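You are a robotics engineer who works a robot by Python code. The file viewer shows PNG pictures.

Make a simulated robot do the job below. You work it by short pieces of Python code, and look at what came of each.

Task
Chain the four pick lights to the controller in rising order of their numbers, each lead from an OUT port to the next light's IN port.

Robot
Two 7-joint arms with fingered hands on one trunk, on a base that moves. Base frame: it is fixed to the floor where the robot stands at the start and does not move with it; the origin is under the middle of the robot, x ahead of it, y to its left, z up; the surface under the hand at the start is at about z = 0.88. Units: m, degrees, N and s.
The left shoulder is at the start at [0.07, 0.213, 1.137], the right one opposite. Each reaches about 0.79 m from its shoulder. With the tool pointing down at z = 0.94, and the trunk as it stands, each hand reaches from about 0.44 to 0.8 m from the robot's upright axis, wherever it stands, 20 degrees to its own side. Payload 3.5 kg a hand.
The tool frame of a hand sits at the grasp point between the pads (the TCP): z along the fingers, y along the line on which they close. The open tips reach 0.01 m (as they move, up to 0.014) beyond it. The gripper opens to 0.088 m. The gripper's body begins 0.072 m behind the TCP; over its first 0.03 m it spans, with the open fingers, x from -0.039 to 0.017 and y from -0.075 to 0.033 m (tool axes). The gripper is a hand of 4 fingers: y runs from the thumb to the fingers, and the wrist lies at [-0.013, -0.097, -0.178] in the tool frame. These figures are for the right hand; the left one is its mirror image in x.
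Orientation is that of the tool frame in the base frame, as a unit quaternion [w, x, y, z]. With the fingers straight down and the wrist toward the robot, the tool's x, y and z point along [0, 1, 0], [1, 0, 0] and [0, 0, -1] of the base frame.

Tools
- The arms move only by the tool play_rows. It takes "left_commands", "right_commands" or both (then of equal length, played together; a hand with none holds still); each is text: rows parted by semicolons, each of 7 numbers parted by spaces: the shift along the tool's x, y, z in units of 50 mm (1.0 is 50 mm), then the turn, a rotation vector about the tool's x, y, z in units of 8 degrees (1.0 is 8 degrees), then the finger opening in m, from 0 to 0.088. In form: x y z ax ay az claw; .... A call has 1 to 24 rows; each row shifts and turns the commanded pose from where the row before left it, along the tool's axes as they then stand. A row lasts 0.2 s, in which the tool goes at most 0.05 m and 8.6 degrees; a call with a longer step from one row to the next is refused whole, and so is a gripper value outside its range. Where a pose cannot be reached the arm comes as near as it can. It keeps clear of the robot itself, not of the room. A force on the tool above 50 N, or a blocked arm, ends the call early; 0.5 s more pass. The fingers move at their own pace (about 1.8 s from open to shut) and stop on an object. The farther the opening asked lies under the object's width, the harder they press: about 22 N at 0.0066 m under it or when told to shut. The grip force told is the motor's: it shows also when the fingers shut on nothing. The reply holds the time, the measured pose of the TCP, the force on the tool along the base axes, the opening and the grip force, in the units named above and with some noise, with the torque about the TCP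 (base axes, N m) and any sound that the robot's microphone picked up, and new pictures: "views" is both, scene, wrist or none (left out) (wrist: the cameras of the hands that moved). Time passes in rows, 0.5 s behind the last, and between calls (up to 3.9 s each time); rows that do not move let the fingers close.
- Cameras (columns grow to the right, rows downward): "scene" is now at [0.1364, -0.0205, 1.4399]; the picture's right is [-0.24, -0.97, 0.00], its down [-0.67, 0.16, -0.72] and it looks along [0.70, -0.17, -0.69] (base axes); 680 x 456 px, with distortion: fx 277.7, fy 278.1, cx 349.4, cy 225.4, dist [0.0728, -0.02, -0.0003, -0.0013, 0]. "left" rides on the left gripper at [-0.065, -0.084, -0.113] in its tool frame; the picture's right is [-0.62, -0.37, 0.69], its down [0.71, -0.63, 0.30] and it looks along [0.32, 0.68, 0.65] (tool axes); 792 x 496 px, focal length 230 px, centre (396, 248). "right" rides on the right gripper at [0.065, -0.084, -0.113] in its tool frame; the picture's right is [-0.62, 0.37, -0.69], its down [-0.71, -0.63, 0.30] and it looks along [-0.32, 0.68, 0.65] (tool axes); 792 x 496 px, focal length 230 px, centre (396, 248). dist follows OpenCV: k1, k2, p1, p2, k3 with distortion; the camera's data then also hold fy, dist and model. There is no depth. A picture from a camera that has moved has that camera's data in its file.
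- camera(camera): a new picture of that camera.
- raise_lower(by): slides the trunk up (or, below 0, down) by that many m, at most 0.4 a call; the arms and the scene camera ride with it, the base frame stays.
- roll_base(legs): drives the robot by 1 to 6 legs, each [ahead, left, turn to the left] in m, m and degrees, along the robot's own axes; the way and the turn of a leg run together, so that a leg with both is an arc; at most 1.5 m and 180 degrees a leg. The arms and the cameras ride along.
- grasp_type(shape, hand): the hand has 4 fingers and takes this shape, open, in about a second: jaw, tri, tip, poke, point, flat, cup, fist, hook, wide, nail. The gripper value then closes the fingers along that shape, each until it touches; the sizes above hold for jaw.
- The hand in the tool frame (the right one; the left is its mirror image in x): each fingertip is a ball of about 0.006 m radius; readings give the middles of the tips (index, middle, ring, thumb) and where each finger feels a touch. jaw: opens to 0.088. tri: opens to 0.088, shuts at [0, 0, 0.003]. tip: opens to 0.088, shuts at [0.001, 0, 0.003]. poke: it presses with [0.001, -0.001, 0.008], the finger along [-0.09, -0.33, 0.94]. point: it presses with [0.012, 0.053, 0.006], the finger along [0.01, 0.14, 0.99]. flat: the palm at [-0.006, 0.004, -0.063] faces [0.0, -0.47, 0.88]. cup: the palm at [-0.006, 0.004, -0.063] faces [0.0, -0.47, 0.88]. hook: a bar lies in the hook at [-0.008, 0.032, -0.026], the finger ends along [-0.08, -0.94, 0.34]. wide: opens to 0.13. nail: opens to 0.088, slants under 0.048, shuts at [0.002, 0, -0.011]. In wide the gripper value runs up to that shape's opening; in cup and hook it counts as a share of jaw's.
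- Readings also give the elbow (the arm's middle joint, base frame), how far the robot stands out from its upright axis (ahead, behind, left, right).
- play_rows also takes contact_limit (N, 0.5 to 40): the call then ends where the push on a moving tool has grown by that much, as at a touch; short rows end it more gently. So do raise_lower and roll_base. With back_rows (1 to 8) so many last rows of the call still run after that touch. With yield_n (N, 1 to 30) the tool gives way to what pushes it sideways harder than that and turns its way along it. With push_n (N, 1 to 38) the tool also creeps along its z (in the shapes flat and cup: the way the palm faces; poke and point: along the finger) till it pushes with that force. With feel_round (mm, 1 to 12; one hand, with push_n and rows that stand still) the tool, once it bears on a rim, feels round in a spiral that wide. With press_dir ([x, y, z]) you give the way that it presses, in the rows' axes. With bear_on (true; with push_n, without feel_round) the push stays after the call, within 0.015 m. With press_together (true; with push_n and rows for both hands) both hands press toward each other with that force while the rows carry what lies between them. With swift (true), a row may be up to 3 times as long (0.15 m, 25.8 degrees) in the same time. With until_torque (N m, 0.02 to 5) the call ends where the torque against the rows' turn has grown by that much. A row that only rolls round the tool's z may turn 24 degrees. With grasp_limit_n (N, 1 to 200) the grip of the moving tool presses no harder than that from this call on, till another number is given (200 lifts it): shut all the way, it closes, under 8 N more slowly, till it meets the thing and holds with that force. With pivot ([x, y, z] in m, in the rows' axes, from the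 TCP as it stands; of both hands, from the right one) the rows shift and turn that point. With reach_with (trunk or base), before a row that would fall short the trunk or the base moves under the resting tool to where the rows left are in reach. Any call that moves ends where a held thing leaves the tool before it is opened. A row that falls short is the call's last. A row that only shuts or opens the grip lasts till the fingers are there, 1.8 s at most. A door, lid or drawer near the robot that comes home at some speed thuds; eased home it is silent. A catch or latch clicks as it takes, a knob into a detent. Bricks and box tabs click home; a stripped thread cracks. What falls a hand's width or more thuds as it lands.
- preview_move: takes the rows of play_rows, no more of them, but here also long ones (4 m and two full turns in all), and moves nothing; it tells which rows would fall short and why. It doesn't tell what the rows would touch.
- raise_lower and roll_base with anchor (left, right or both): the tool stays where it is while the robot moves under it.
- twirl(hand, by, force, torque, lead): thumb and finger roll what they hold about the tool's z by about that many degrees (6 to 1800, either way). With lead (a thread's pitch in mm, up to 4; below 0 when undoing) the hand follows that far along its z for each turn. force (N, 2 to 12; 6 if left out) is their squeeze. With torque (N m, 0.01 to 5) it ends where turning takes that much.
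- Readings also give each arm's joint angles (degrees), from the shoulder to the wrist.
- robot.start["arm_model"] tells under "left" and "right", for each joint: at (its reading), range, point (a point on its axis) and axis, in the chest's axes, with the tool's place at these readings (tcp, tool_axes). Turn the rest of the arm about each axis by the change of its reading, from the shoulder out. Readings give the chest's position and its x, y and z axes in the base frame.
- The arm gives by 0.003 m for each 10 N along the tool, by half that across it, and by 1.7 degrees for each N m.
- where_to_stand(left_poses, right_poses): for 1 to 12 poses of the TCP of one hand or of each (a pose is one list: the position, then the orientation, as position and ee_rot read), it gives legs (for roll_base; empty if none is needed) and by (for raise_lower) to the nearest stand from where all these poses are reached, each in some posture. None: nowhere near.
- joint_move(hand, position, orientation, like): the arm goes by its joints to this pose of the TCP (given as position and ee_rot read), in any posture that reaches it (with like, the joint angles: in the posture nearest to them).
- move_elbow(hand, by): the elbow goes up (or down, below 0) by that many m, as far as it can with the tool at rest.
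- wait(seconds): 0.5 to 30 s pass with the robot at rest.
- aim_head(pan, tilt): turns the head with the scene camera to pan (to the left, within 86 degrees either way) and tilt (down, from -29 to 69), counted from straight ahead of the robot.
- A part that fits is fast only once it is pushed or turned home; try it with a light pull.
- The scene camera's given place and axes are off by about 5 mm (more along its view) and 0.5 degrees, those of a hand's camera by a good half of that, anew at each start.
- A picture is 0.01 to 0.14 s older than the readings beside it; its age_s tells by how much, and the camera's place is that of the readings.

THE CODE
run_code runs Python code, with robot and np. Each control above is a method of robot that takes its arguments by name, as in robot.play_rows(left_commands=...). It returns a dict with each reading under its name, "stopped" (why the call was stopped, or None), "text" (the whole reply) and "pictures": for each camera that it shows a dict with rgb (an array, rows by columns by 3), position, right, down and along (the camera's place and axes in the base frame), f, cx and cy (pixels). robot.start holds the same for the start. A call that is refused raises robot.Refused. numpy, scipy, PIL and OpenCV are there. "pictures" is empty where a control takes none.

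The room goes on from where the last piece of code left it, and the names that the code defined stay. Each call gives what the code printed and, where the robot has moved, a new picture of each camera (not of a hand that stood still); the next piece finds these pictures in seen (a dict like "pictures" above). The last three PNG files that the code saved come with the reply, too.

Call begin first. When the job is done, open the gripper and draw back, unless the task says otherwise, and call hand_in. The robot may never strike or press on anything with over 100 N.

Request:
begin()

```text
The code runs in /workdir/runs/start0.
clock: 0.0
left_position: [0.5517, 0.1031, 1.1777]
left_ee_rot: [-0.001, 0.707, 0.707, -0.001]
left_ft_force: [0.3, 0.2, 0.0]
left_ft_torque: [0.0, -0.03, -0.01]
left_finger_gap: 0.0874
left_grasp_force: 0.0
left_shape: jaw
left_fingertips: [[-0.0054, 0.049, 0.0024], [0.0095, 0.05, 0.0027], [0.0241, 0.0501, -0.0002], [0.0007, -0.0502, 0.0011]]
left_joint angles: [152.1, 12.9, 48.8, 86.1, 56.4, -26.5, -17.8]
left_elbow: [0.2229, 0.2576, 1.3866]
right_position: [0.4672, -0.3182, 1.2141]
right_ee_rot: [0.0, 0.707, 0.707, 0.0]
right_ft_force: [0.0, 0.2, -0.8]
right_ft_torque: [0.01, 0.01, -0.02]
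right_finger_gap: 0.0874
right_grasp_force: 0.1
right_shape: jaw
right_fingertips: [[0.0048, 0.0485, 0.002], [-0.0087, 0.0503, 0.003], [-0.0229, 0.0504, -0.0001], [0.0, -0.0496, 0.0016]]
right_joint angles: [161.6, -16.5, -59.3, 98.0, -65.8, -29.9, 11.1]
right_elbow: [0.1766, -0.1509, 1.4091]
trunk travel left (down, up): [-0.7, 0.14]
robot x, y, heading: [0.0007, -0.0009, -0.3]
stands out: [0.616, 0.265, 0.331, 0.382]
chest position: [0.0031, -0.0, 1.1355]
chest axes: [[1.0, 0.0, -0.0027], [0.0, 1.0, 0.0003], [0.0027, -0.0003, 1.0]]
head pan, tilt: [-13.7, 43.8]
at 0 s; pictures: scene, right, left
```

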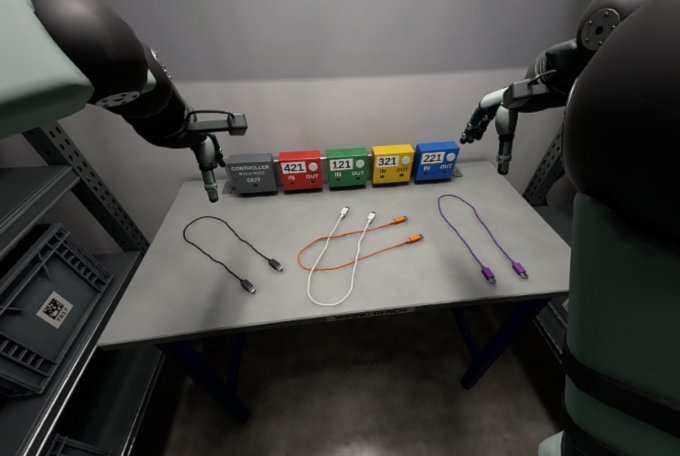

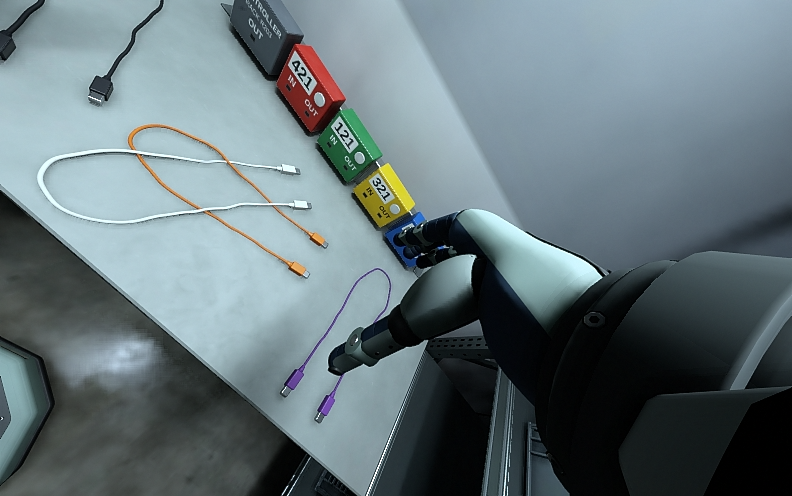

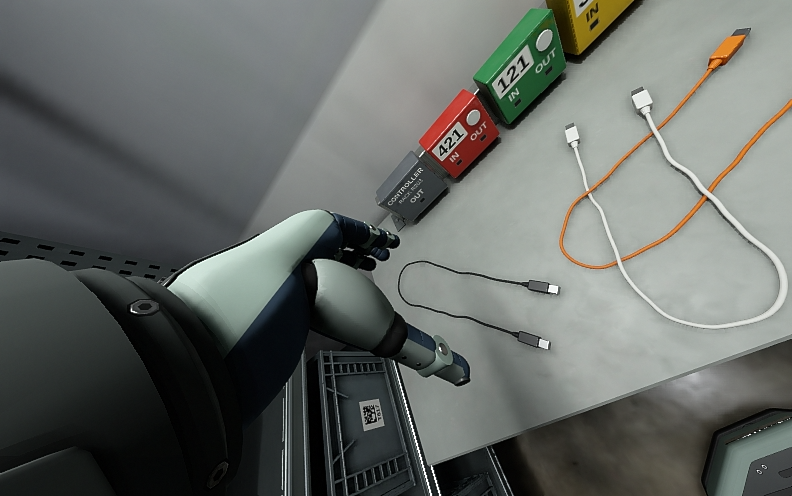

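```python
import numpy as np, cv2, json
from PIL import Image
st=robot.start
print(st.keys())
print(st['text'])
for k,p in st['pictures'].items():
    print(k,{a:(b if a!='rgb' else b.shape) for a,b in p.items()})
print(json.dumps(st['arm_model']))
def crop(img,x0,y0,x1,y1,s=4,name='c.png'):
    im=Image.fromarray(np.asarray(img,dtype=np.uint8)).crop((x0,y0,x1,y1))
    im=im.resize((int(im.width*s),int(im.height*s)),Image.BICUBIC); im.save(name)
crop(st['pictures']['scene']['rgb'],160,120,560,330,3.5,'a.png')
crop(st['pictures']['left']['rgb'],370,0,792,370,3,'b.png')
crop(st['pictures']['right']['rgb'],20,0,460,430,3,'c.png')
```

```text
dict_keys(['stopped', 'text', 'clock', 'left_position', 'left_ee_rot', 'left_ft_force', 'left_ft_torque', 'left_finger_gap', 'left_grasp_force', 'left_shape', 'left_fingertips', 'left_joint angles', 'left_elbow', 'right_position', 'right_ee_rot', 'right_ft_force', 'right_ft_torque', 'right_finger_gap', 'right_grasp_force', 'right_shape', 'right_fingertips', 'right_joint angles', 'right_elbow', 'trunk travel left (down, up)', 'robot x, y, heading', 'stands out', 'chest position', 'chest axes', 'head pan, tilt', 'pictures', 'arm_model'])
clock: 0.0
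left_position: [0.5517, 0.1031, 1.1777]
left_ee_rot: [-0.001, 0.707, 0.707, -0.001]
left_ft_force: [0.3, 0.2, 0.0]
left_ft_torque: [0.0, -0.03, -0.01]
left_finger_gap: 0.0874
left_grasp_force: 0.0
left_shape: jaw
left_fingertips: [[-0.0054, 0.049, 0.0024], [0.0095, 0.05, 0.0027], [0.0241, 0.0501, -0.0002], [0.0007, -0.0502, 0.0011]]
left_joint angles: [152.1, 12.9, 48.8, 86.1, 56.4, -26.5, -17.8]
left_elbow: [0.2229, 0.2576, 1.3866]
right_position: [0.4672, -0.3182, 1.2141]
right_ee_rot: [0.0, 0.707, 0.707, 0.0]
right_ft_force: [0.0, 0.2, -0.8]
right_ft_torque: [0.01, 0.01, -0.02]
right_finger_gap: 0.0874
right_grasp_force: 0.1
right_shape: jaw
right_fingertips: [[0.0048, 0.0485, 0.002], [-0.0087, 0.0503, 0.003], [-0.0229, 0.0504, -0.0001], [0.0, -0.0496, 0.0016]]
right_joint angles: [161.6, -16.5, -59.3, 98.0, -65.8, -29.9, 11.1]
right_elbow: [0.1766, -0.1509, 1.4091]
trunk travel left (down, up): [-0.7, 0.14]
robot x, y, heading: [0.0007, -0.0009, -0.3]
stands out: [0.616, 0.265, 0.331, 0.382]
chest position: [0.0031, -0.0, 1.1355]
chest axes: [[1.0, 0.0, -0.0027], [0.0, 1.0, 0.0003], [0.0027, -0.0003, 1.0]]
head pan, tilt: [-13.7, 43.8]
scene {'position': array([ 0.1364, -0.0205,  1.4399]), 'right': array([-2.373e-01, -9.714e-01,  4.000e-04]), 'down': array([-0.6746,  0.1645, -0.7196]), 'along': array([ 0.699 , -0.171 , -0.6944]), 'f': 277.7, 'cx': 349.4, 'cy': 225.4, 'fy': 278.1, 'dist': array([ 0.0728, -0.02  , -0.0003, -0.0013,  0.    ]), 'model': 'radial', 'age_s': 0.073, 'rgb': (456, 680, 3)}
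right {'position': array([ 0.3828, -0.2544,  1.328 ]), 'right': array([ 0.3704, -0.6201,  0.6916]), 'down': array([-0.6302, -0.7147, -0.3033]), 'along': array([ 0.6824, -0.3235, -0.6556]), 'f': 230.2, 'cx': 396.0, 'cy': 248.0, 'age_s': 0.077, 'rgb': (496, 792, 3)}
left {'position': array([0.4678, 0.0389, 1.2907]), 'right': array([-0.3689, -0.6202, -0.6923]), 'down': array([-0.6304,  0.7143, -0.3039]), 'along': array([ 0.683 ,  0.3243, -0.6545]), 'f': 230.2, 'cx': 396.0, 'cy': 248.0, 'age_s': 0.092, 'rgb': (496, 792, 3)}
{"left": {"at": [152.09, 12.94, 48.85, 86.07, 56.35, -26.54, -17.82], "range": [[-66.0, 170.0], [-23.0, 147.0], [-147.0, 147.0], [2.0, 144.0], [-84.0, 84.0], [-115.0, 115.0], [-172.0, 172.0]], "point": [[0.0669, 0.1457, 0.0003], [0.0669, 0.2132, 0.0003], [0.1071, 0.233, 0.0766], [0.2199, 0.2581, 0.2503], [0.3847, 0.1072, 0.2538], [0.4483, 0.1171, 0.221], [0.4816, 0.1171, 0.1772]], "axis": [[0.0, -1.0, 0.0003], [-0.885, 0.0001, 0.4656], [-0.4538, -0.2242, -0.8625], [0.5978, 0.6412, -0.4812], [0.4074, 0.2739, 0.8712], [0.2435, -0.952, 0.1855], [-0.6054, 0.0002, 0.7959]], "slides": [false, false, false, false, false, false, false], "tcp": [0.546, 0.1044, 0.0436], "tool_axes": [[0.0001, 1.0, -0.0002], [1.0, -0.0001, 0.0045], [0.0045, -0.0002, -1.0]]}, "right": {"at": [161.6, -16.47, -59.29, 97.97, -65.8, -29.94, 11.07], "range": [[-66.0, 170.0], [-23.0, 147.0], [-147.0, 147.0], [2.0, 144.0], [-84.0, 84.0], [-115.0, 115.0], [-172.0, 172.0]], "point": [[0.0669, -0.1451, 0.0004], [0.0669, -0.2126, 0.0004], [0.0935, -0.1875, 0.081], [0.1717, -0.1527, 0.2712], [0.2965, -0.3375, 0.2853], [0.3627, -0.3306, 0.2569], [0.3959, -0.3306, 0.2131]], "axis": [[0.0, -1.0, 0.0003], [0.9497, -0.0001, -0.3131], [0.3003, 0.2837, 0.9107], [0.7712, 0.4897, -0.4068], [-0.3752, -0.1667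, -0.9118], [0.1529, -0.9814, 0.1164], [0.605, -0.0002, -0.7962]], "slides": [false, false, false, false, false, false, false], "tcp": [0.4602, -0.3181, 0.0794], "tool_axes": [[-0.0001, 1.0, -0.0003], [1.0, 0.0001, 0.004], [0.004, -0.0003, -1.0]]}}
at 0 s; pictures: a.png, b.png, c.png
```

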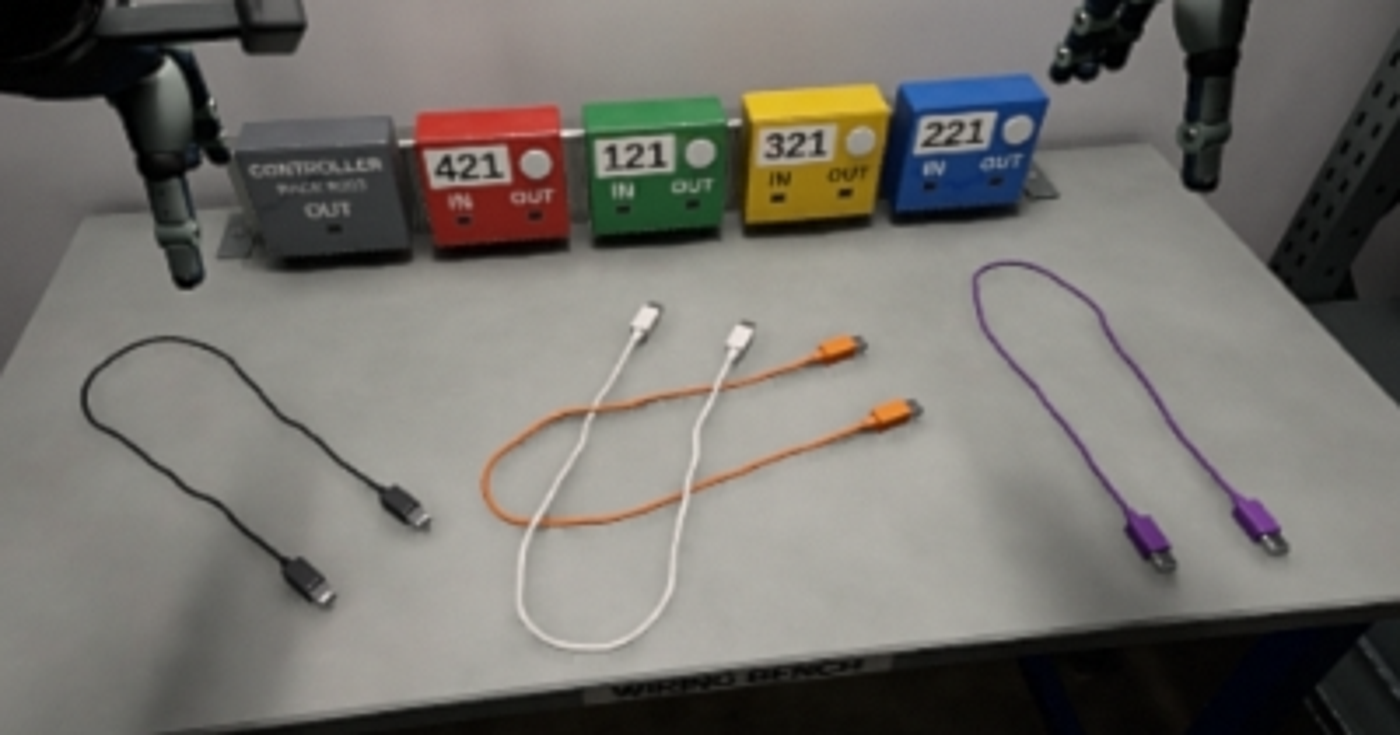

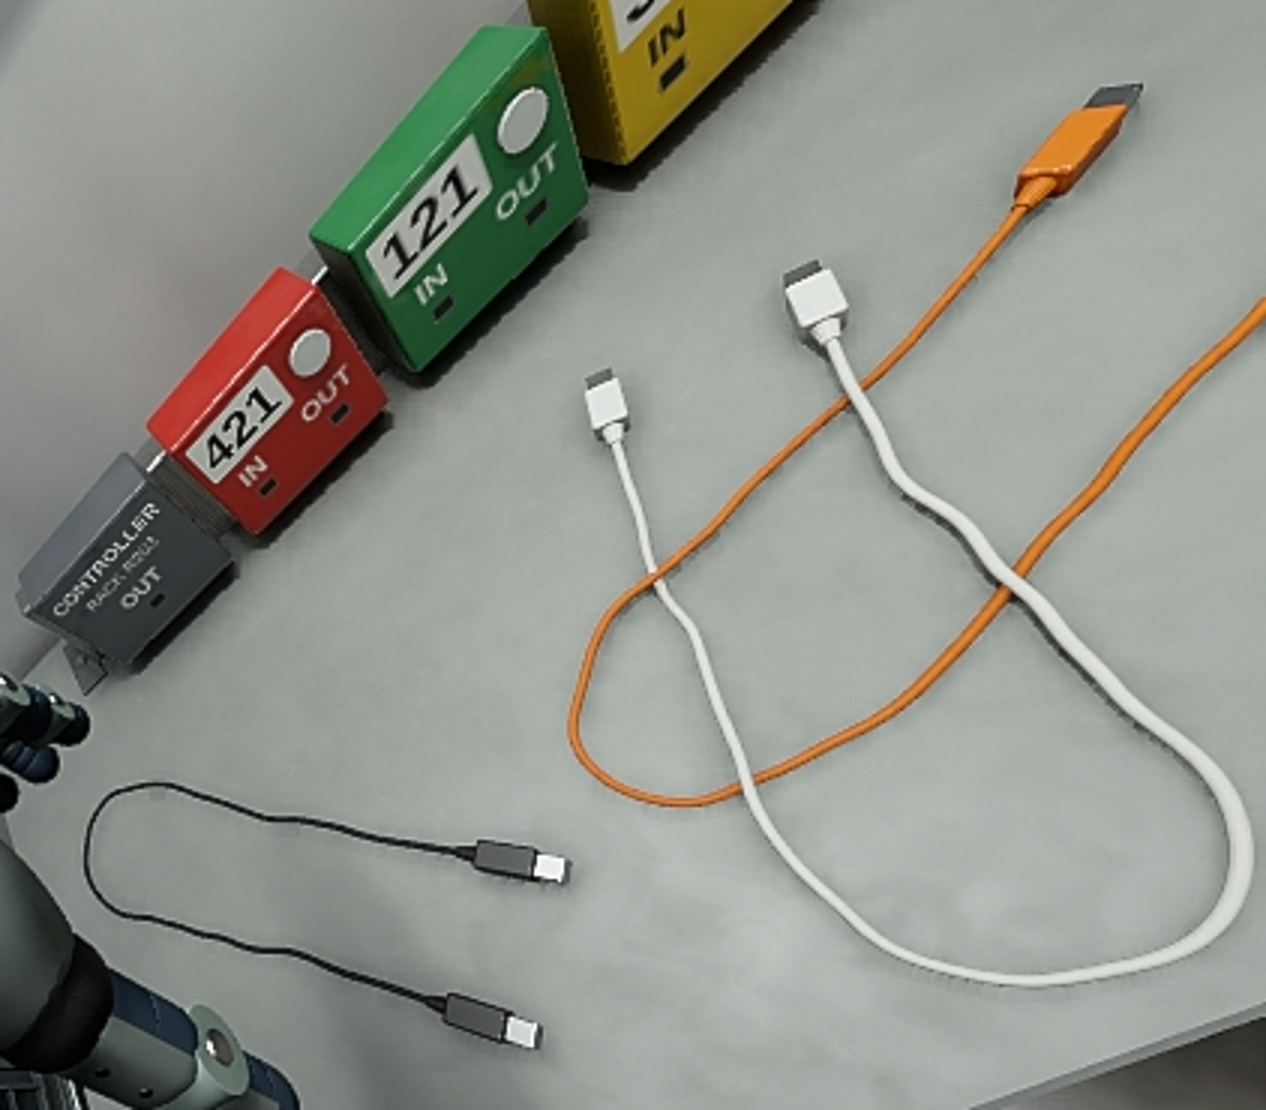

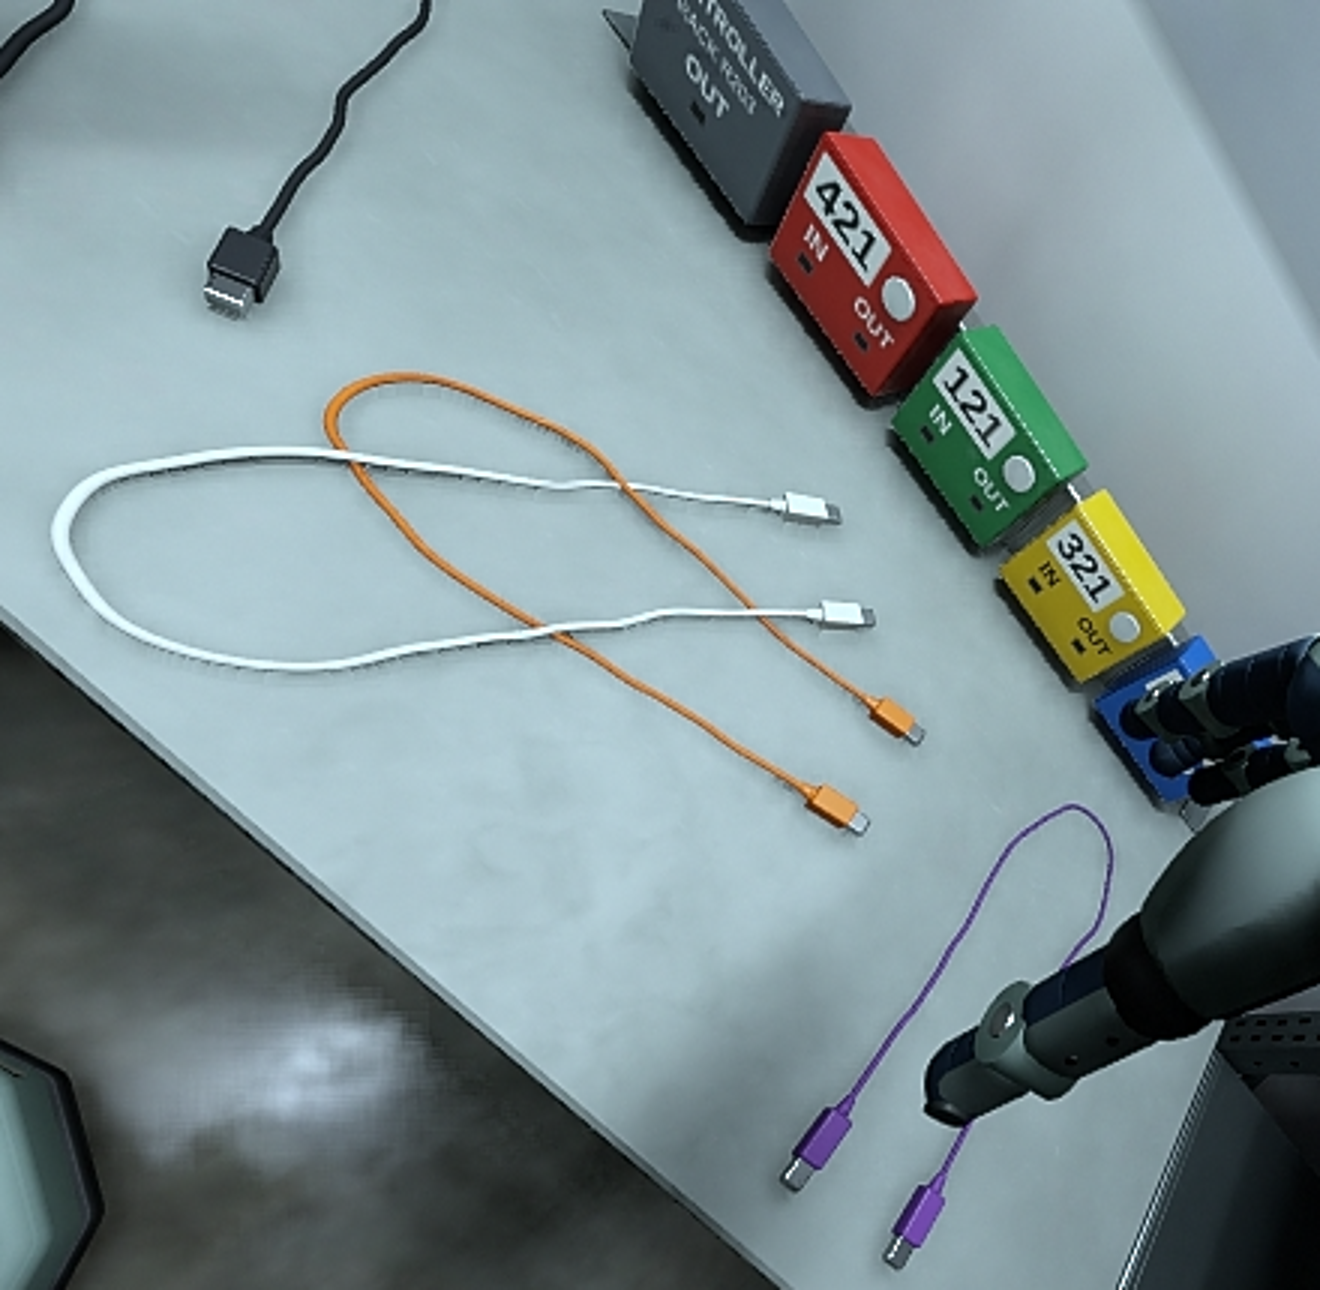

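```python
from scipy.spatial.transform import Rotation as Rot
np.set_printoptions(precision=4,suppress=True,linewidth=150)
def camR(p):
    M=np.array([p['right'],p['down'],p['along']],float)
    U,_,Vt=np.linalg.svd(M); return U@Vt
def Kof(p): return np.array([[p['f'],0,p['cx']],[0,p.get('fy',p['f']),p['cy']],[0,0,1.]])
def ray(p,u,v):
    if 'dist' in p:
        xy=cv2.undistortPoints(np.array([[[u,v]]],float),Kof(p),np.array(p['dist'],float))[0,0]
    else: xy=np.array([(u-p['cx'])/p['f'],(v-p['cy'])/p['f']])
    d=camR(p).T@np.array([xy[0],xy[1],1.]); return np.array(p['position'],float),d/np.linalg.norm(d)
def proj(p,X):
    X=np.atleast_2d(X); c=(X-np.array(p['position']))@camR(p).T
    if 'dist' in p:
        uv,_=cv2.projectPoints(c,np.zeros(3),np.zeros(3),Kof(p),np.array(p['dist'],float)); return uv[:,0].squeeze()
    return np.stack([p['f']*c[:,0]/c[:,2]+p['cx'],p['f']*c[:,1]/c[:,2]+p['cy']],1).squeeze()
def onz(p,u,v,z):
    o,d=ray(p,u,v); return o+d*(z-o[2])/d[2]
def tri(obs):
    A=np.zeros((3,3));b=np.zeros(3);rs=[]
    for p,u,v in obs:
        o,d=ray(p,u,v);M=np.eye(3)-np.outer(d,d);A+=M;b+=M@o;rs.append((o,d))
    X=np.linalg.solve(A,b)
    return X,[round(float(np.linalg.norm(np.cross(X-o,d))),4) for o,d in rs]
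P0=st['pictures'];S,L,R_=P0['scene'],P0['left'],P0['right']
def s_(x,y):return (S,160+x/3.5-.5,120+y/3.5-.5)
def l_(x,y):return (L,370+x/3-.5,y/3-.5)
def r_(x,y):return (R_,20+x/3-.5,y/3-.5)
pts={'ctl':[s_(335,229),l_(157,600),r_(698,112)],
'421in':[s_(463,220),l_(266,487),r_(806,264)],
'421out':[s_(535,215),l_(339,413),r_(862,343)],
'121in':[s_(623,209),l_(443,309),r_(927,434)],
'121out':[s_(693,204),l_(536,212),r_(977,505)],
'321in':[s_(778,198),l_(672,73),r_(1035,585)],
'321out':[s_(846,193),r_(1078,647)],
'w1':[s_(645,320),l_(606,404),r_(806,507)],
'w2':[s_(739,338),l_(817,298),r_(840,612)],
'o1':[s_(836,348),l_(1070,148),r_(893,717)],
'o2':[s_(892,413),r_(832,806)],
'b1':[s_(400,500),l_(503,860),r_(243,255)],
'b2':[s_(303,575),l_(475,1015)],
'p1':[s_(1148,533),r_(825,1135)],
'p2':[s_(1256,516),r_(920,1213)]}
for k,o in pts.items(): print(k,*tri(o))
```

```text
ctl [0.8781 0.0923 0.9383] [0.0018, 0.0021, 0.0003]
421in [ 0.8685 -0.0162  0.9359] [0.0021, 0.0014, 0.0011]
421out [ 0.8603 -0.0788  0.9363] [0.0024, 0.0013, 0.0014]
121in [ 0.8483 -0.1562  0.938 ] [0.0026, 0.0017, 0.0012]
121out [ 0.8421 -0.2193  0.9371] [0.0027, 0.0011, 0.002]
321in [ 0.8306 -0.2957  0.9391] [0.0024, 0.0009, 0.0017]
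321out [ 0.8143 -0.3547  0.9461] [0.0022, 0.0022]
w1 [ 0.736  -0.1502  0.9042] [0.0019, 0.0012, 0.0011]
w2 [ 0.6916 -0.2185  0.9081] [0.0021, 0.0012, 0.0013]
o1 [ 0.664  -0.2927  0.9049] [0.0026, 0.0017, 0.0016]
o2 [ 0.5813 -0.3042  0.9136] [0.0009, 0.0009]
b1 [0.5896 0.0575 0.907 ] [0.0022, 0.0033, 0.0013]
b2 [0.541  0.1181 0.9118] [0.0011, 0.0011]
p1 [ 0.4422 -0.4207  0.9144] [0.0007, 0.0007]
p2 [ 0.4371 -0.4932  0.9173] [0.0014, 0.0014]
at 0 s; pictures: none, as the robot has not moved
```

```python
import time
r=robot.grasp_type(shape='nail',hand='right'); print(r['text'])
r=robot.grasp_type(shape='tip',hand='left'); print(r['left_fingertips'])
r=robot.aim_head(pan=-7,tilt=69)
Image.fromarray(r['pictures']['scene']['rgb']).resize((1360,912),Image.BICUBIC).save('a.png')
Sdown=r['pictures']['scene']
r=robot.aim_head(pan=-7,tilt=42)
print(r['text'])
```

```text
clock: 0.9
left_position: [0.5512, 0.1031, 1.1776]
left_ee_rot: [-0.001, 0.707, 0.707, -0.001]
left_ft_force: [0.0, 0.0, 0.0]
left_ft_torque: [0.01, 0.0, 0.01]
left_finger_gap: 0.0874
left_grasp_force: 0.0
left_shape: jaw
left_fingertips: [[-0.0054, 0.049, 0.0024], [0.0095, 0.05, 0.0027], [0.0241, 0.0501, -0.0002], [0.0007, -0.0502, 0.0011]]
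left_joint angles: [152.1, 12.9, 48.9, 86.1, 56.4, -26.6, -17.8]
left_elbow: [0.2229, 0.2576, 1.3866]
right_position: [0.4669, -0.3183, 1.2139]
right_ee_rot: [0.0, 0.707, 0.707, 0.0]
right_ft_force: [-0.8, 0.1, -0.1]
right_ft_torque: [-0.01, -0.02, 0.01]
right_finger_gap: 0.088
right_grasp_force: 0.0
right_shape: nail
right_fingertips: [[0.0011, 0.0488, 0.0017], [-0.0068, -0.0031, -0.0352], [-0.0211, -0.0059, -0.0433], [0.0, -0.0496, 0.0016]]
right_joint angles: [161.6, -16.5, -59.3, 98.0, -65.8, -30.0, 11.1]
right_elbow: [0.1766, -0.1509, 1.4091]
trunk travel left (down, up): [-0.7, 0.14]
robot x, y, heading: [0.0007, -0.0009, -0.3]
stands out: [0.616, 0.265, 0.331, 0.382]
chest position: [0.003, -0.0, 1.1355]
chest axes: [[1.0, 0.0, -0.0027], [0.0, 1.0, 0.0003], [0.0027, -0.0003, 1.0]]
head pan, tilt: [-13.7, 43.8]
[[-0.001, 0.0486, 0.0023], [0.007, -0.0025, -0.0354], [0.0212, -0.007, -0.0423], [0.0007, -0.0502, 0.0011]]
clock: 4.4
left_position: [0.5513, 0.1031, 1.1776]
left_ee_rot: [-0.001, 0.707, 0.707, -0.001]
left_ft_force: [-0.4, 0.6, 0.4]
left_ft_torque: [0.0, 0.01, -0.02]
left_finger_gap: 0.0879
left_grasp_force: 0.0
left_shape: tip
left_fingertips: [[0.0006, 0.0489, 0.0022], [0.0063, -0.0034, -0.0386], [0.0208, -0.0068, -0.0459], [0.0007, -0.0502, 0.0011]]
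left_joint angles: [152.1, 12.9, 48.8, 86.1, 56.4, -26.6, -17.8]
left_elbow: [0.2237, 0.2575, 1.3862]
right_position: [0.467, -0.3183, 1.2139]
right_ee_rot: [0.0, 0.707, 0.707, 0.0]
right_ft_force: [-0.2, -0.5, -0.3]
right_ft_torque: [-0.01, -0.01, -0.03]
right_finger_gap: 0.088
right_grasp_force: 0.0
right_shape: nail
right_fingertips: [[-0.0001, 0.0488, 0.002], [-0.0066, -0.0025, -0.0389], [-0.021, -0.006, -0.0455], [0.0, -0.0496, 0.0016]]
right_joint angles: [161.6, -16.5, -59.3, 98.0, -65.8, -30.0, 11.1]
right_elbow: [0.1766, -0.1509, 1.4091]
trunk travel left (down, up): [-0.7, 0.14]
robot x, y, heading: [0.0007, -0.0009, -0.3]
stands out: [0.609, 0.265, 0.331, 0.382]
chest position: [0.0031, -0.0, 1.1355]
chest axes: [[1.0, 0.0, -0.0027], [0.0, 1.0, 0.0003], [0.0027, -0.0003, 1.0]]
head pan, tilt: [-6.9, 42.1]
at 4 s; pictures: scene, a.png
```

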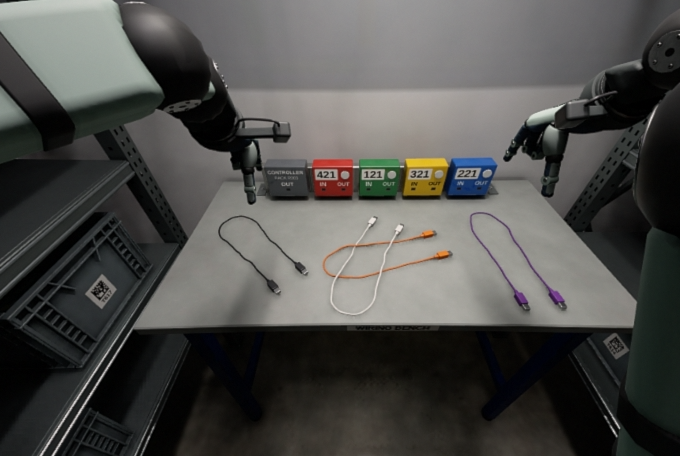

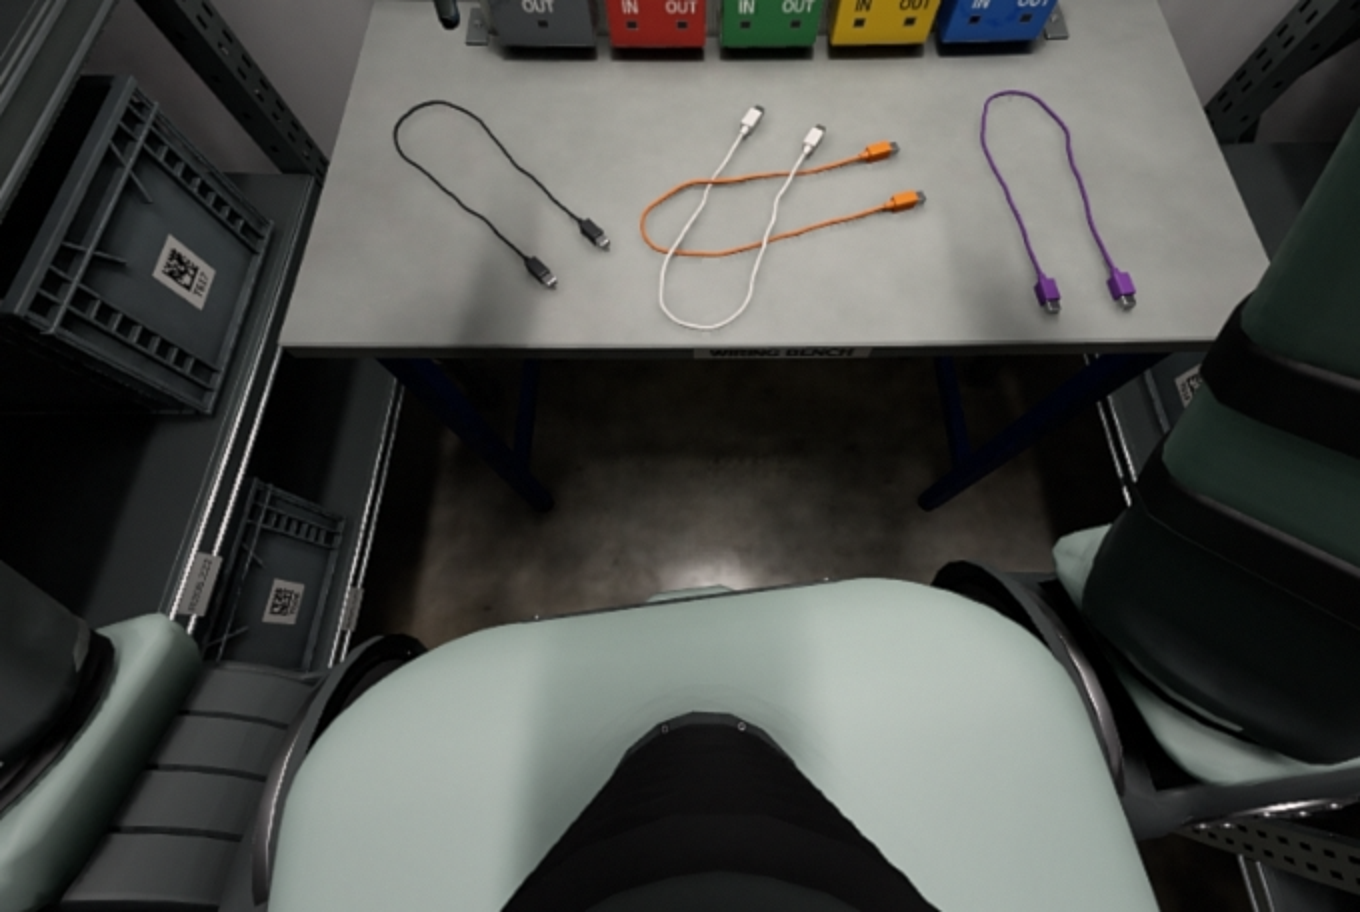

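```python
S1=seen['scene']
th=np.radians(-7)
U=np.array([np.cos(th),np.sin(th),0]);V=np.array([-np.sin(th),np.cos(th),0]);Z=np.array([0,0,1.])
def uv(X): X=np.asarray(X); return np.array([X@U,X@V,X[...,2]]).T
for nm,(a,b) in {'FL':(134,329),'BL':(224,181),'BR':(530,179),'FR~':(634,327),'Fmid':(390,326)}.items():
    print(nm,uv(onz(S1,a,b,0.895)))
for nm,(a,b) in {'legL':(548/2,508/2),'legR':(925/2,505/2)}.items():
    print(nm,uv(onz(Sdown,a,b,0.0)))
for k,o in pts.items(): print(k,uv(tri(o)[0]))
print('top corner 421 R',uv(tri([s_(562,125),l_(318,287),r_(942,313)])[0]))
print('bot corner 421 R',uv(tri([s_(569,238),l_(386,403),r_(876,394)])[0]))
print('top back 421 R',uv(tri([s_(558,105),l_(281,268),r_(976,298)])[0]))
print('shelf L edge',uv(tri([(S1,184,243),(Sdown,317/2,178/2)])[0]))
def q2R(q): return Rot.from_quat([q[1],q[2],q[3],q[0]]).as_matrix()
def R2q(R):
    q=Rot.from_matrix(R).as_quat(); return [float(q[3]),float(q[0]),float(q[1]),float(q[2])]
last=r
def pose(h,r=None):
    r=r or last
    return np.array(r[h+'_position'],float),q2R(r[h+'_ee_rot'])
def brief(r,h):
    p,R=pose(h,r)
    print(h,'uv',uv(p),'F(uv)',uv(np.array(r[h+'_ft_force'])).round(1),'T',r[h+'_ft_torque'],'gap',r[h+'_finger_gap'],'gf',r[h+'_grasp_force'],'stop',r['stopped'],'t',r['clock'])
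```

```text
FL [0.4311 0.4409 0.895 ]
BL [0.9716 0.4441 0.895 ]
BR [ 0.9826 -0.6218  0.895 ]
FR~ [ 0.4387 -0.5678  0.895 ]
Fmid [ 0.4313 -0.0781  0.895 ]
legL [0.4941 0.3982 0.    ]
legR [ 0.5038 -0.5802  0.    ]
ctl [0.8603 0.1986 0.9383]
421in [0.864  0.0898 0.9359]
421out [0.8635 0.0266 0.9363]
121in [ 0.8611 -0.0516  0.938 ]
121out [ 0.8625 -0.115   0.9371]
321in [ 0.8604 -0.1923  0.9391]
321out [ 0.8514 -0.2528  0.9461]
w1 [ 0.7488 -0.0594  0.9042]
w2 [ 0.7131 -0.1326  0.9081]
o1 [ 0.6947 -0.2096  0.9049]
o2 [ 0.614  -0.2311  0.9136]
b1 [0.5782 0.1289 0.907 ]
b2 [0.5225 0.1831 0.9118]
p1 [ 0.4901 -0.3636  0.9144]
p2 [ 0.4939 -0.4363  0.9173]
top corner 421 R [ 0.871  -0.0041  1.0124]
bot corner 421 R [ 0.8684 -0.0006  0.9086]
top back 421 R [ 0.908  -0.0015  1.0154]
shelf L edge [0.8866 0.6385 0.6698]
at 4 s; pictures: none, as the robot has not moved
```

```python
from scipy.optimize import least_squares
AM=st['arm_model']
def fk_chest(h,q):
    m=AM[h];R=np.eye(3);t=np.zeros(3);pts_=[]
    for i in range(7):
        a=np.array(m['axis'][i]);a=a/np.linalg.norm(a);p=np.array(m['point'][i])
        pts_.append(R@p+t)
        Ri=Rot.from_rotvec(a*np.radians(q[i]-m['at'][i])).as_matrix()
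        t=t+R@(p-Ri@p);R=R@Ri
    return R@np.array(m['tcp'])+t,R@np.array(m['tool_axes']).T,np.array(pts_)
def chest(r=None):
    r=r or last
    return np.array(r['chest position']),np.array(r['chest axes']).T
def fk(h,q,ch=None):
    c,C=ch or chest();p,R,P=fk_chest(h,q);return c+C@p,C@R,c+P@C.T
print(fk('right',last['right_joint angles'])[:2],pose('right'))
def ik(h,p,R,ch=None,q0=None,n=12,seed=0):
    lo,hi=np.array(AM[h]['range']).T;rng=np.random.default_rng(seed);out=[]
    for k in range(n):
        x0=np.clip(np.array(q0 if q0 is not None else AM[h]['at'],float),lo+1,hi-1) if k==0 else rng.uniform(lo+5,hi-5)
        def f(q):
            pp,RR,_=fk(h,q,ch)
            return np.r_[(pp-p)*10,Rot.from_matrix(RR@R.T).as_rotvec(),0.01*((q-(lo+hi)/2)/((hi-lo)/2))**5]
        s=least_squares(f,x0,bounds=(lo,hi),max_nfev=60,x_scale=50)
        e=np.linalg.norm(s.fun[:6])
        if e<0.01: out.append((float(np.min(np.minimum(s.x-lo,hi-s.x))),s.x.round(0)))
    return sorted(out,key=lambda a:-a[0])
def toolR(h,yaw,tilt=0,flip=False):
    """yaw: plug pointing direction in bench frame (deg, + to left). Plug points along tool -x (right) / +x (left); tilt: fingers lean toward plug tip"""
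    a=np.radians(yaw);d=np.cos(a)*U+np.sin(a)*V;t=np.radians(tilt)
    z=-Z*np.cos(t)+d*np.sin(t);l=np.cross(Z,d)
    y=l if (h=='right')!=flip else -l
    return np.stack([np.cross(y,z),y,z],1)
def W(u,v,z): return u*U+v*V+z*Z
def chest_at(u,v,z=1.1355,yaw=0):
    return W(u,v,z),Rot.from_euler('z',-7+yaw,degrees=True).as_matrix()
t0=time.time()
for tilt in (0,30):
  for yaw in range(-180,180,30):
    s=ik('right',W(0.55,-0.25,0.905),toolR('right',yaw,tilt),chest_at(0,0,1.2),n=5)
    print(tilt,yaw,s[:1])
print(time.time()-t0)
```

```text
(array([ 0.4633, -0.3181,  1.2134]), array([[ 0.0006,  1.    ,  0.0001],
       [ 1.    , -0.0006,  0.    ],
       [ 0.    ,  0.0001, -1.    ]])) (array([ 0.467 , -0.3183,  1.2139]), array([[ 0.,  1.,  0.],
       [ 1.,  0.,  0.],
       [ 0.,  0., -1.]]))
0 -180 [(16.594596030432477, array([109.,  -6.,  17.,  70.,  61., -30.,  65.]))]
0 -150 [(25.65079674748135, array([116.,   3.,  22.,  90.,  54.,  -4.,  49.]))]
0 -120 [(30.446683166981305, array([123.,   7.,  13., 102.,  31.,  13.,  24.]))]
0 -90 [(38.36444235077092, array([ 98.,  51.,  65., 102.,  46.,  26., -46.]))]
0 -60 [(48.654013835622976, array([ 98.,  55.,  64.,  95.,  34.,   3., -81.]))]
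0 -30 [(61.417230023556456, array([ 107.,   47.,   44.,   83.,   20.,  -27., -100.]))]
0 0 [(55.4557199992566, array([ 107.,   32.,   25.,   65.,   -2.,  -56., -108.]))]
0 30 [(33.86613722331015, array([  97.,   22.,   21.,   43.,  -14.,  -81., -120.]))]
0 60 [(11.754912571276591, array([  87.,   11.,   16.,   19.,   -9., -103., -148.]))]
0 90 [(2.1714186004828662e-11, array([  85.,    4.,    2.,   13.,  -11., -109., -172.]))]
0 120 [(12.95763035828095, array([ 94., -10., -16.,  36.,  22., -93., 131.]))]
0 150 [(7.623609449746086, array([ 99., -15.,  -6.,  48.,  55., -68.,  83.]))]
30 -180 [(12.508537167602222, array([ 89., -10., -35.,  26., -27., -94., 109.]))]
30 -150 [(4.910131678059866, array([ 97., -18.,  -1.,  47.,  67., -46.,  15.]))]
30 -120 [(17.712099708427917, array([110.,  -5.,  23.,  79.,  63.,  -5.,   8.]))]
30 -90 [(28.343185503454507, array([117.,   5.,  23., 100.,  48.,  22., -11.]))]
30 -60 [(36.465518389032866, array([ 79.,  53.,  87., 108.,  47.,  45., -93.]))]
30 -30 [(38.627157095331086, array([  86.,   62.,   75.,  105.,   27.,   16., -127.]))]
30 0 [(38.09716637270063, array([ 114.,   48.,   25.,   93.,   -5.,  -20., -134.]))]
30 30 [(36.59486880200804, array([ 106.,   31.,    4.,   66.,  -47.,  -48., -123.]))]
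30 60 [(22.842938237453552, array([  86.,   29.,   33.,   32.,  -43.,  -92., -137.]))]
30 90 []
30 120 []
30 150 []
22.330169916152954
at 4 s; pictures: none, as the robot has not moved
```

```python
r=robot.roll_base(legs=[[0,0,-7],[0.13,0,0]]); last=r
print(r['text'])
```

```text
clock: 7.0
left_position: [0.6913, 0.0199, 1.1765]
left_ee_rot: [-0.001, 0.748, 0.664, 0.0]
left_ft_force: [0.2, 0.1, 0.9]
left_ft_torque: [0.0, -0.02, 0.02]
left_finger_gap: 0.0879
left_grasp_force: 0.0
left_shape: tip
left_fingertips: [[0.0006, 0.0489, 0.0022], [0.0063, -0.0034, -0.0386], [0.0208, -0.0068, -0.0459], [0.0007, -0.0502, 0.0011]]
left_joint angles: [152.2, 13.0, 48.9, 86.2, 56.4, -26.6, -17.8]
left_elbow: [0.3861, 0.2113, 1.3859]
right_position: [0.5554, -0.388, 1.2139]
right_ee_rot: [-0.002, 0.749, 0.663, 0.0]
right_ft_force: [-0.3, 0.1, -1.0]
right_ft_torque: [0.01, 0.02, -0.02]
right_finger_gap: 0.088
right_grasp_force: 0.2
right_shape: nail
right_fingertips: [[-0.0001, 0.0488, 0.002], [-0.0066, -0.0025, -0.0389], [-0.021, -0.006, -0.0455], [0.0, -0.0496, 0.0016]]
right_joint angles: [161.6, -16.5, -59.3, 98.0, -65.8, -30.0, 11.0]
right_elbow: [0.2859, -0.1877, 1.4071]
trunk travel left (down, up): [-0.7, 0.14]
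robot x, y, heading: [0.131, -0.0144, -6.9]
stands out: [0.609, 0.265, 0.331, 0.382]
chest position: [0.1355, -0.0172, 1.1366]
chest axes: [[0.9927, -0.1208, -0.0031], [0.1208, 0.9927, 0.0003], [0.003, -0.0007, 1.0]]
head pan, tilt: [-6.9, 42.1]
at 7 s; pictures: scene, right, left
```

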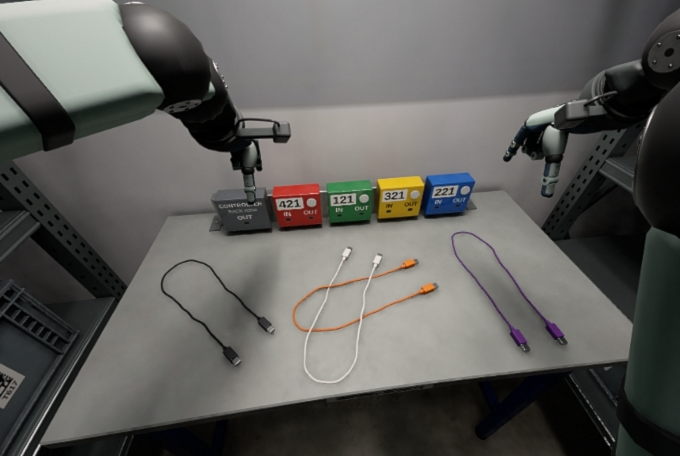

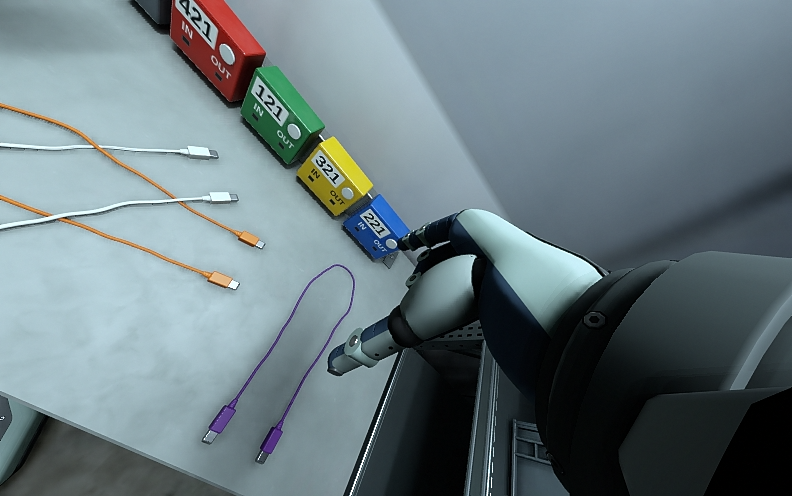

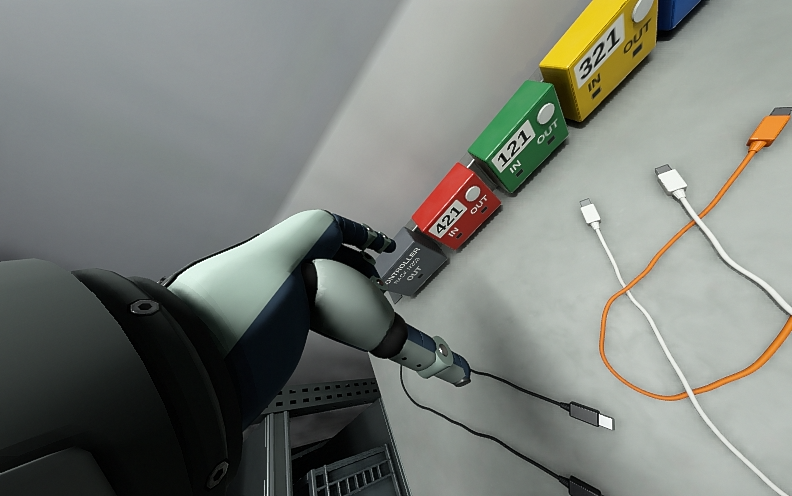

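```python
CL={'left':0.088,'right':0.088}
VIEWS=[]
def upd(r):
    global last
    last=r
    for k,p in r['pictures'].items():
        p=dict(p);p['cam']=k
        if k!='scene': p['tp'],p['tR']=pose(k,r)
        VIEWS.append(p);LV[k]=p
    return r
LV={}
def mkrows(p0,R0,way,claw,step=0.025,astep=6,minn=1):
    rows=[];p=p0.copy();R=R0.copy()
    for p1,R1 in way:
        rv=Rot.from_matrix(R.T@R1).as_rotvec()
        n=max(minn,int(np.ceil(np.linalg.norm(p1-p)/step-1e-6)),int(np.ceil(np.degrees(np.linalg.norm(rv))/astep-1e-6)))
        dp=(p1-p)/n;dR=Rot.from_rotvec(rv/n).as_matrix()
        for i in range(n):
            rows.append(np.r_[R.T@dp/0.05,np.degrees(rv/n)/8,claw]);p=p+dp;R=R@dR
    return rows
def txt(rows): return '; '.join(' '.join('%.5f'%x for x in r) for r in rows)
def go(h,way,claw=None,step=0.025,astep=6,views='none',show=True,minn=1,**kw):
    if isinstance(way,tuple): way=[way]
    if claw is not None: CL[h]=claw
    p0,R0=pose(h)
    rows=mkrows(p0,R0,way,CL[h],step,astep,minn)
    for i in range(0,len(rows),24):
        r=upd(robot.play_rows(**{h+'_commands':txt(rows[i:i+24])},views=views if i+24>=len(rows) else 'none',**kw))
        if r['stopped']: break
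    if show:
        brief(r,h);p,R=pose(h)
        print('   err mm',uv(p-way[-1][0])*1000,'deg',np.degrees(Rot.from_matrix(R@way[-1][1].T).as_rotvec()).round(2),'q',r[h+'_joint angles'])
        extra(r)
    return r
KN=set(st.keys())
def extra(r):
    for ln in r['text'].split('\n'):
        if ln.split(':')[0] not in KN: print('   >>',ln)
def prev(h,way,step=0.045,astep=8):
    if isinstance(way,tuple): way=[way]
    p0,R0=pose(h);rows=mkrows(p0,R0,way,CL[h],step,astep)
    if len(rows)>24: rows=mkrows(p0,R0,way,CL[h],step*3,astep*3)
    r=robot.preview_move(**{h+'_commands':txt(rows)});print(r['text']);return r
def snap(c):
    r=robot.camera(camera=c)
    if c+'_position' in r or 'right_position' in r: upd(r)
    else:
        p=dict(r['pictures'][c]);p['cam']=c
        if c!='scene': p['tp'],p['tR']=pose(c)
        VIEWS.append(p);LV[c]=p
    return LV[c]
pl,Rl=pose('left')
go('left',(W(0.60,0.30,1.18),toolR('left',60,0)))
prev('right',[(W(0.62,-0.2,1.1),toolR('right',0,30)),(W(0.77,-0.115,0.975),toolR('right',0,30))])
```

```text
left uv [0.6003 0.3021 1.1802] F(uv) [-1.   0.4  0.3] T [-0.03, -0.03, 0.02] gap 0.0879 gf 0.1 stop None t 9.4
   err mm [0.2569 2.1048 0.2   ] deg [-0.1   0.21 -0.38] q [162.0, 54.2, 48.5, 95.3, 67.5, -34.9, -74.5]
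   >> left joints allow a turn about the tool's z of: [100.0, -130.0]
every row is in reach
right fingertips at the last pose, as now bent (base frame): [[0.756, -0.161, 0.973], [0.735, -0.21, 1.012], [0.744, -0.214, 1.025], [0.744, -0.259, 0.974]]
at 9 s; pictures: scene, left
```

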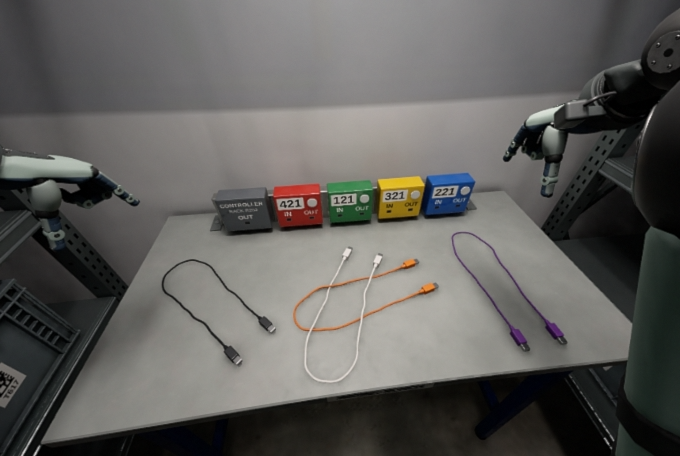

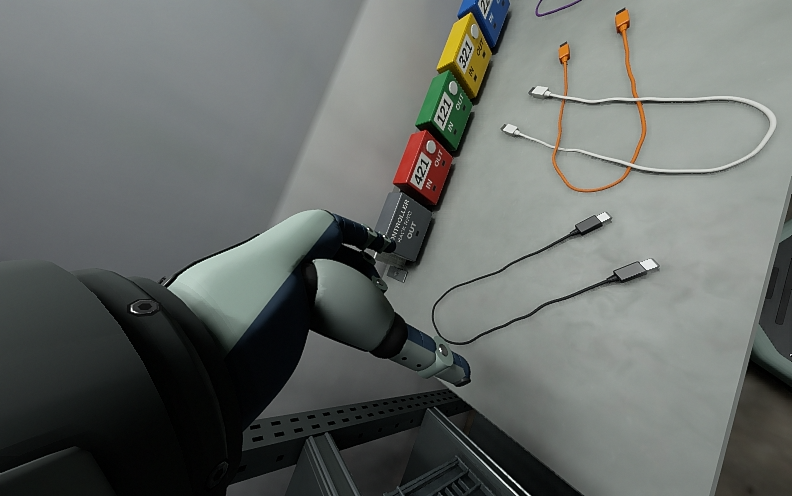

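```python
print(uv(np.array(last['left_elbow'])),last['stands out'])
go('right',[(W(0.62,-0.2,1.1),toolR('right',0,30)),(W(0.77,-0.115,0.985),toolR('right',0,30))],claw=0.04)
print(uv(np.array(last['right_elbow'])),last['right_fingertips'])
p=snap('right')
Image.fromarray(p['rgb']).resize((1584,992),Image.BICUBIC).save('a.png')
```

```text
[0.2785 0.4383 1.312 ] [0.524, 0.265, 0.517, 0.381]
right uv [ 0.7684 -0.1161  0.9851] F(uv) [-0.4 -0.3 -0.7] T [0.03, 0.01, 0.01] gap 0.0398 gf 0.2 stop None t 16.1
   err mm [-1.6207 -1.1237  0.1   ] deg [-0.12  0.15 -0.04] q [125.8, -3.4, -17.9, 73.3, -56.8, -11.8, -69.8]
   >> right joints allow a turn about the tool's z of: [190.0, -160.0]
[ 0.4572 -0.2086  1.2889] [[0.0007, 0.0262, -0.0105], [-0.0066, -0.0025, -0.0389], [-0.021, -0.006, -0.0455], [0.0005, -0.0265, -0.011]]
at 16 s; pictures: scene, right, a.png
```

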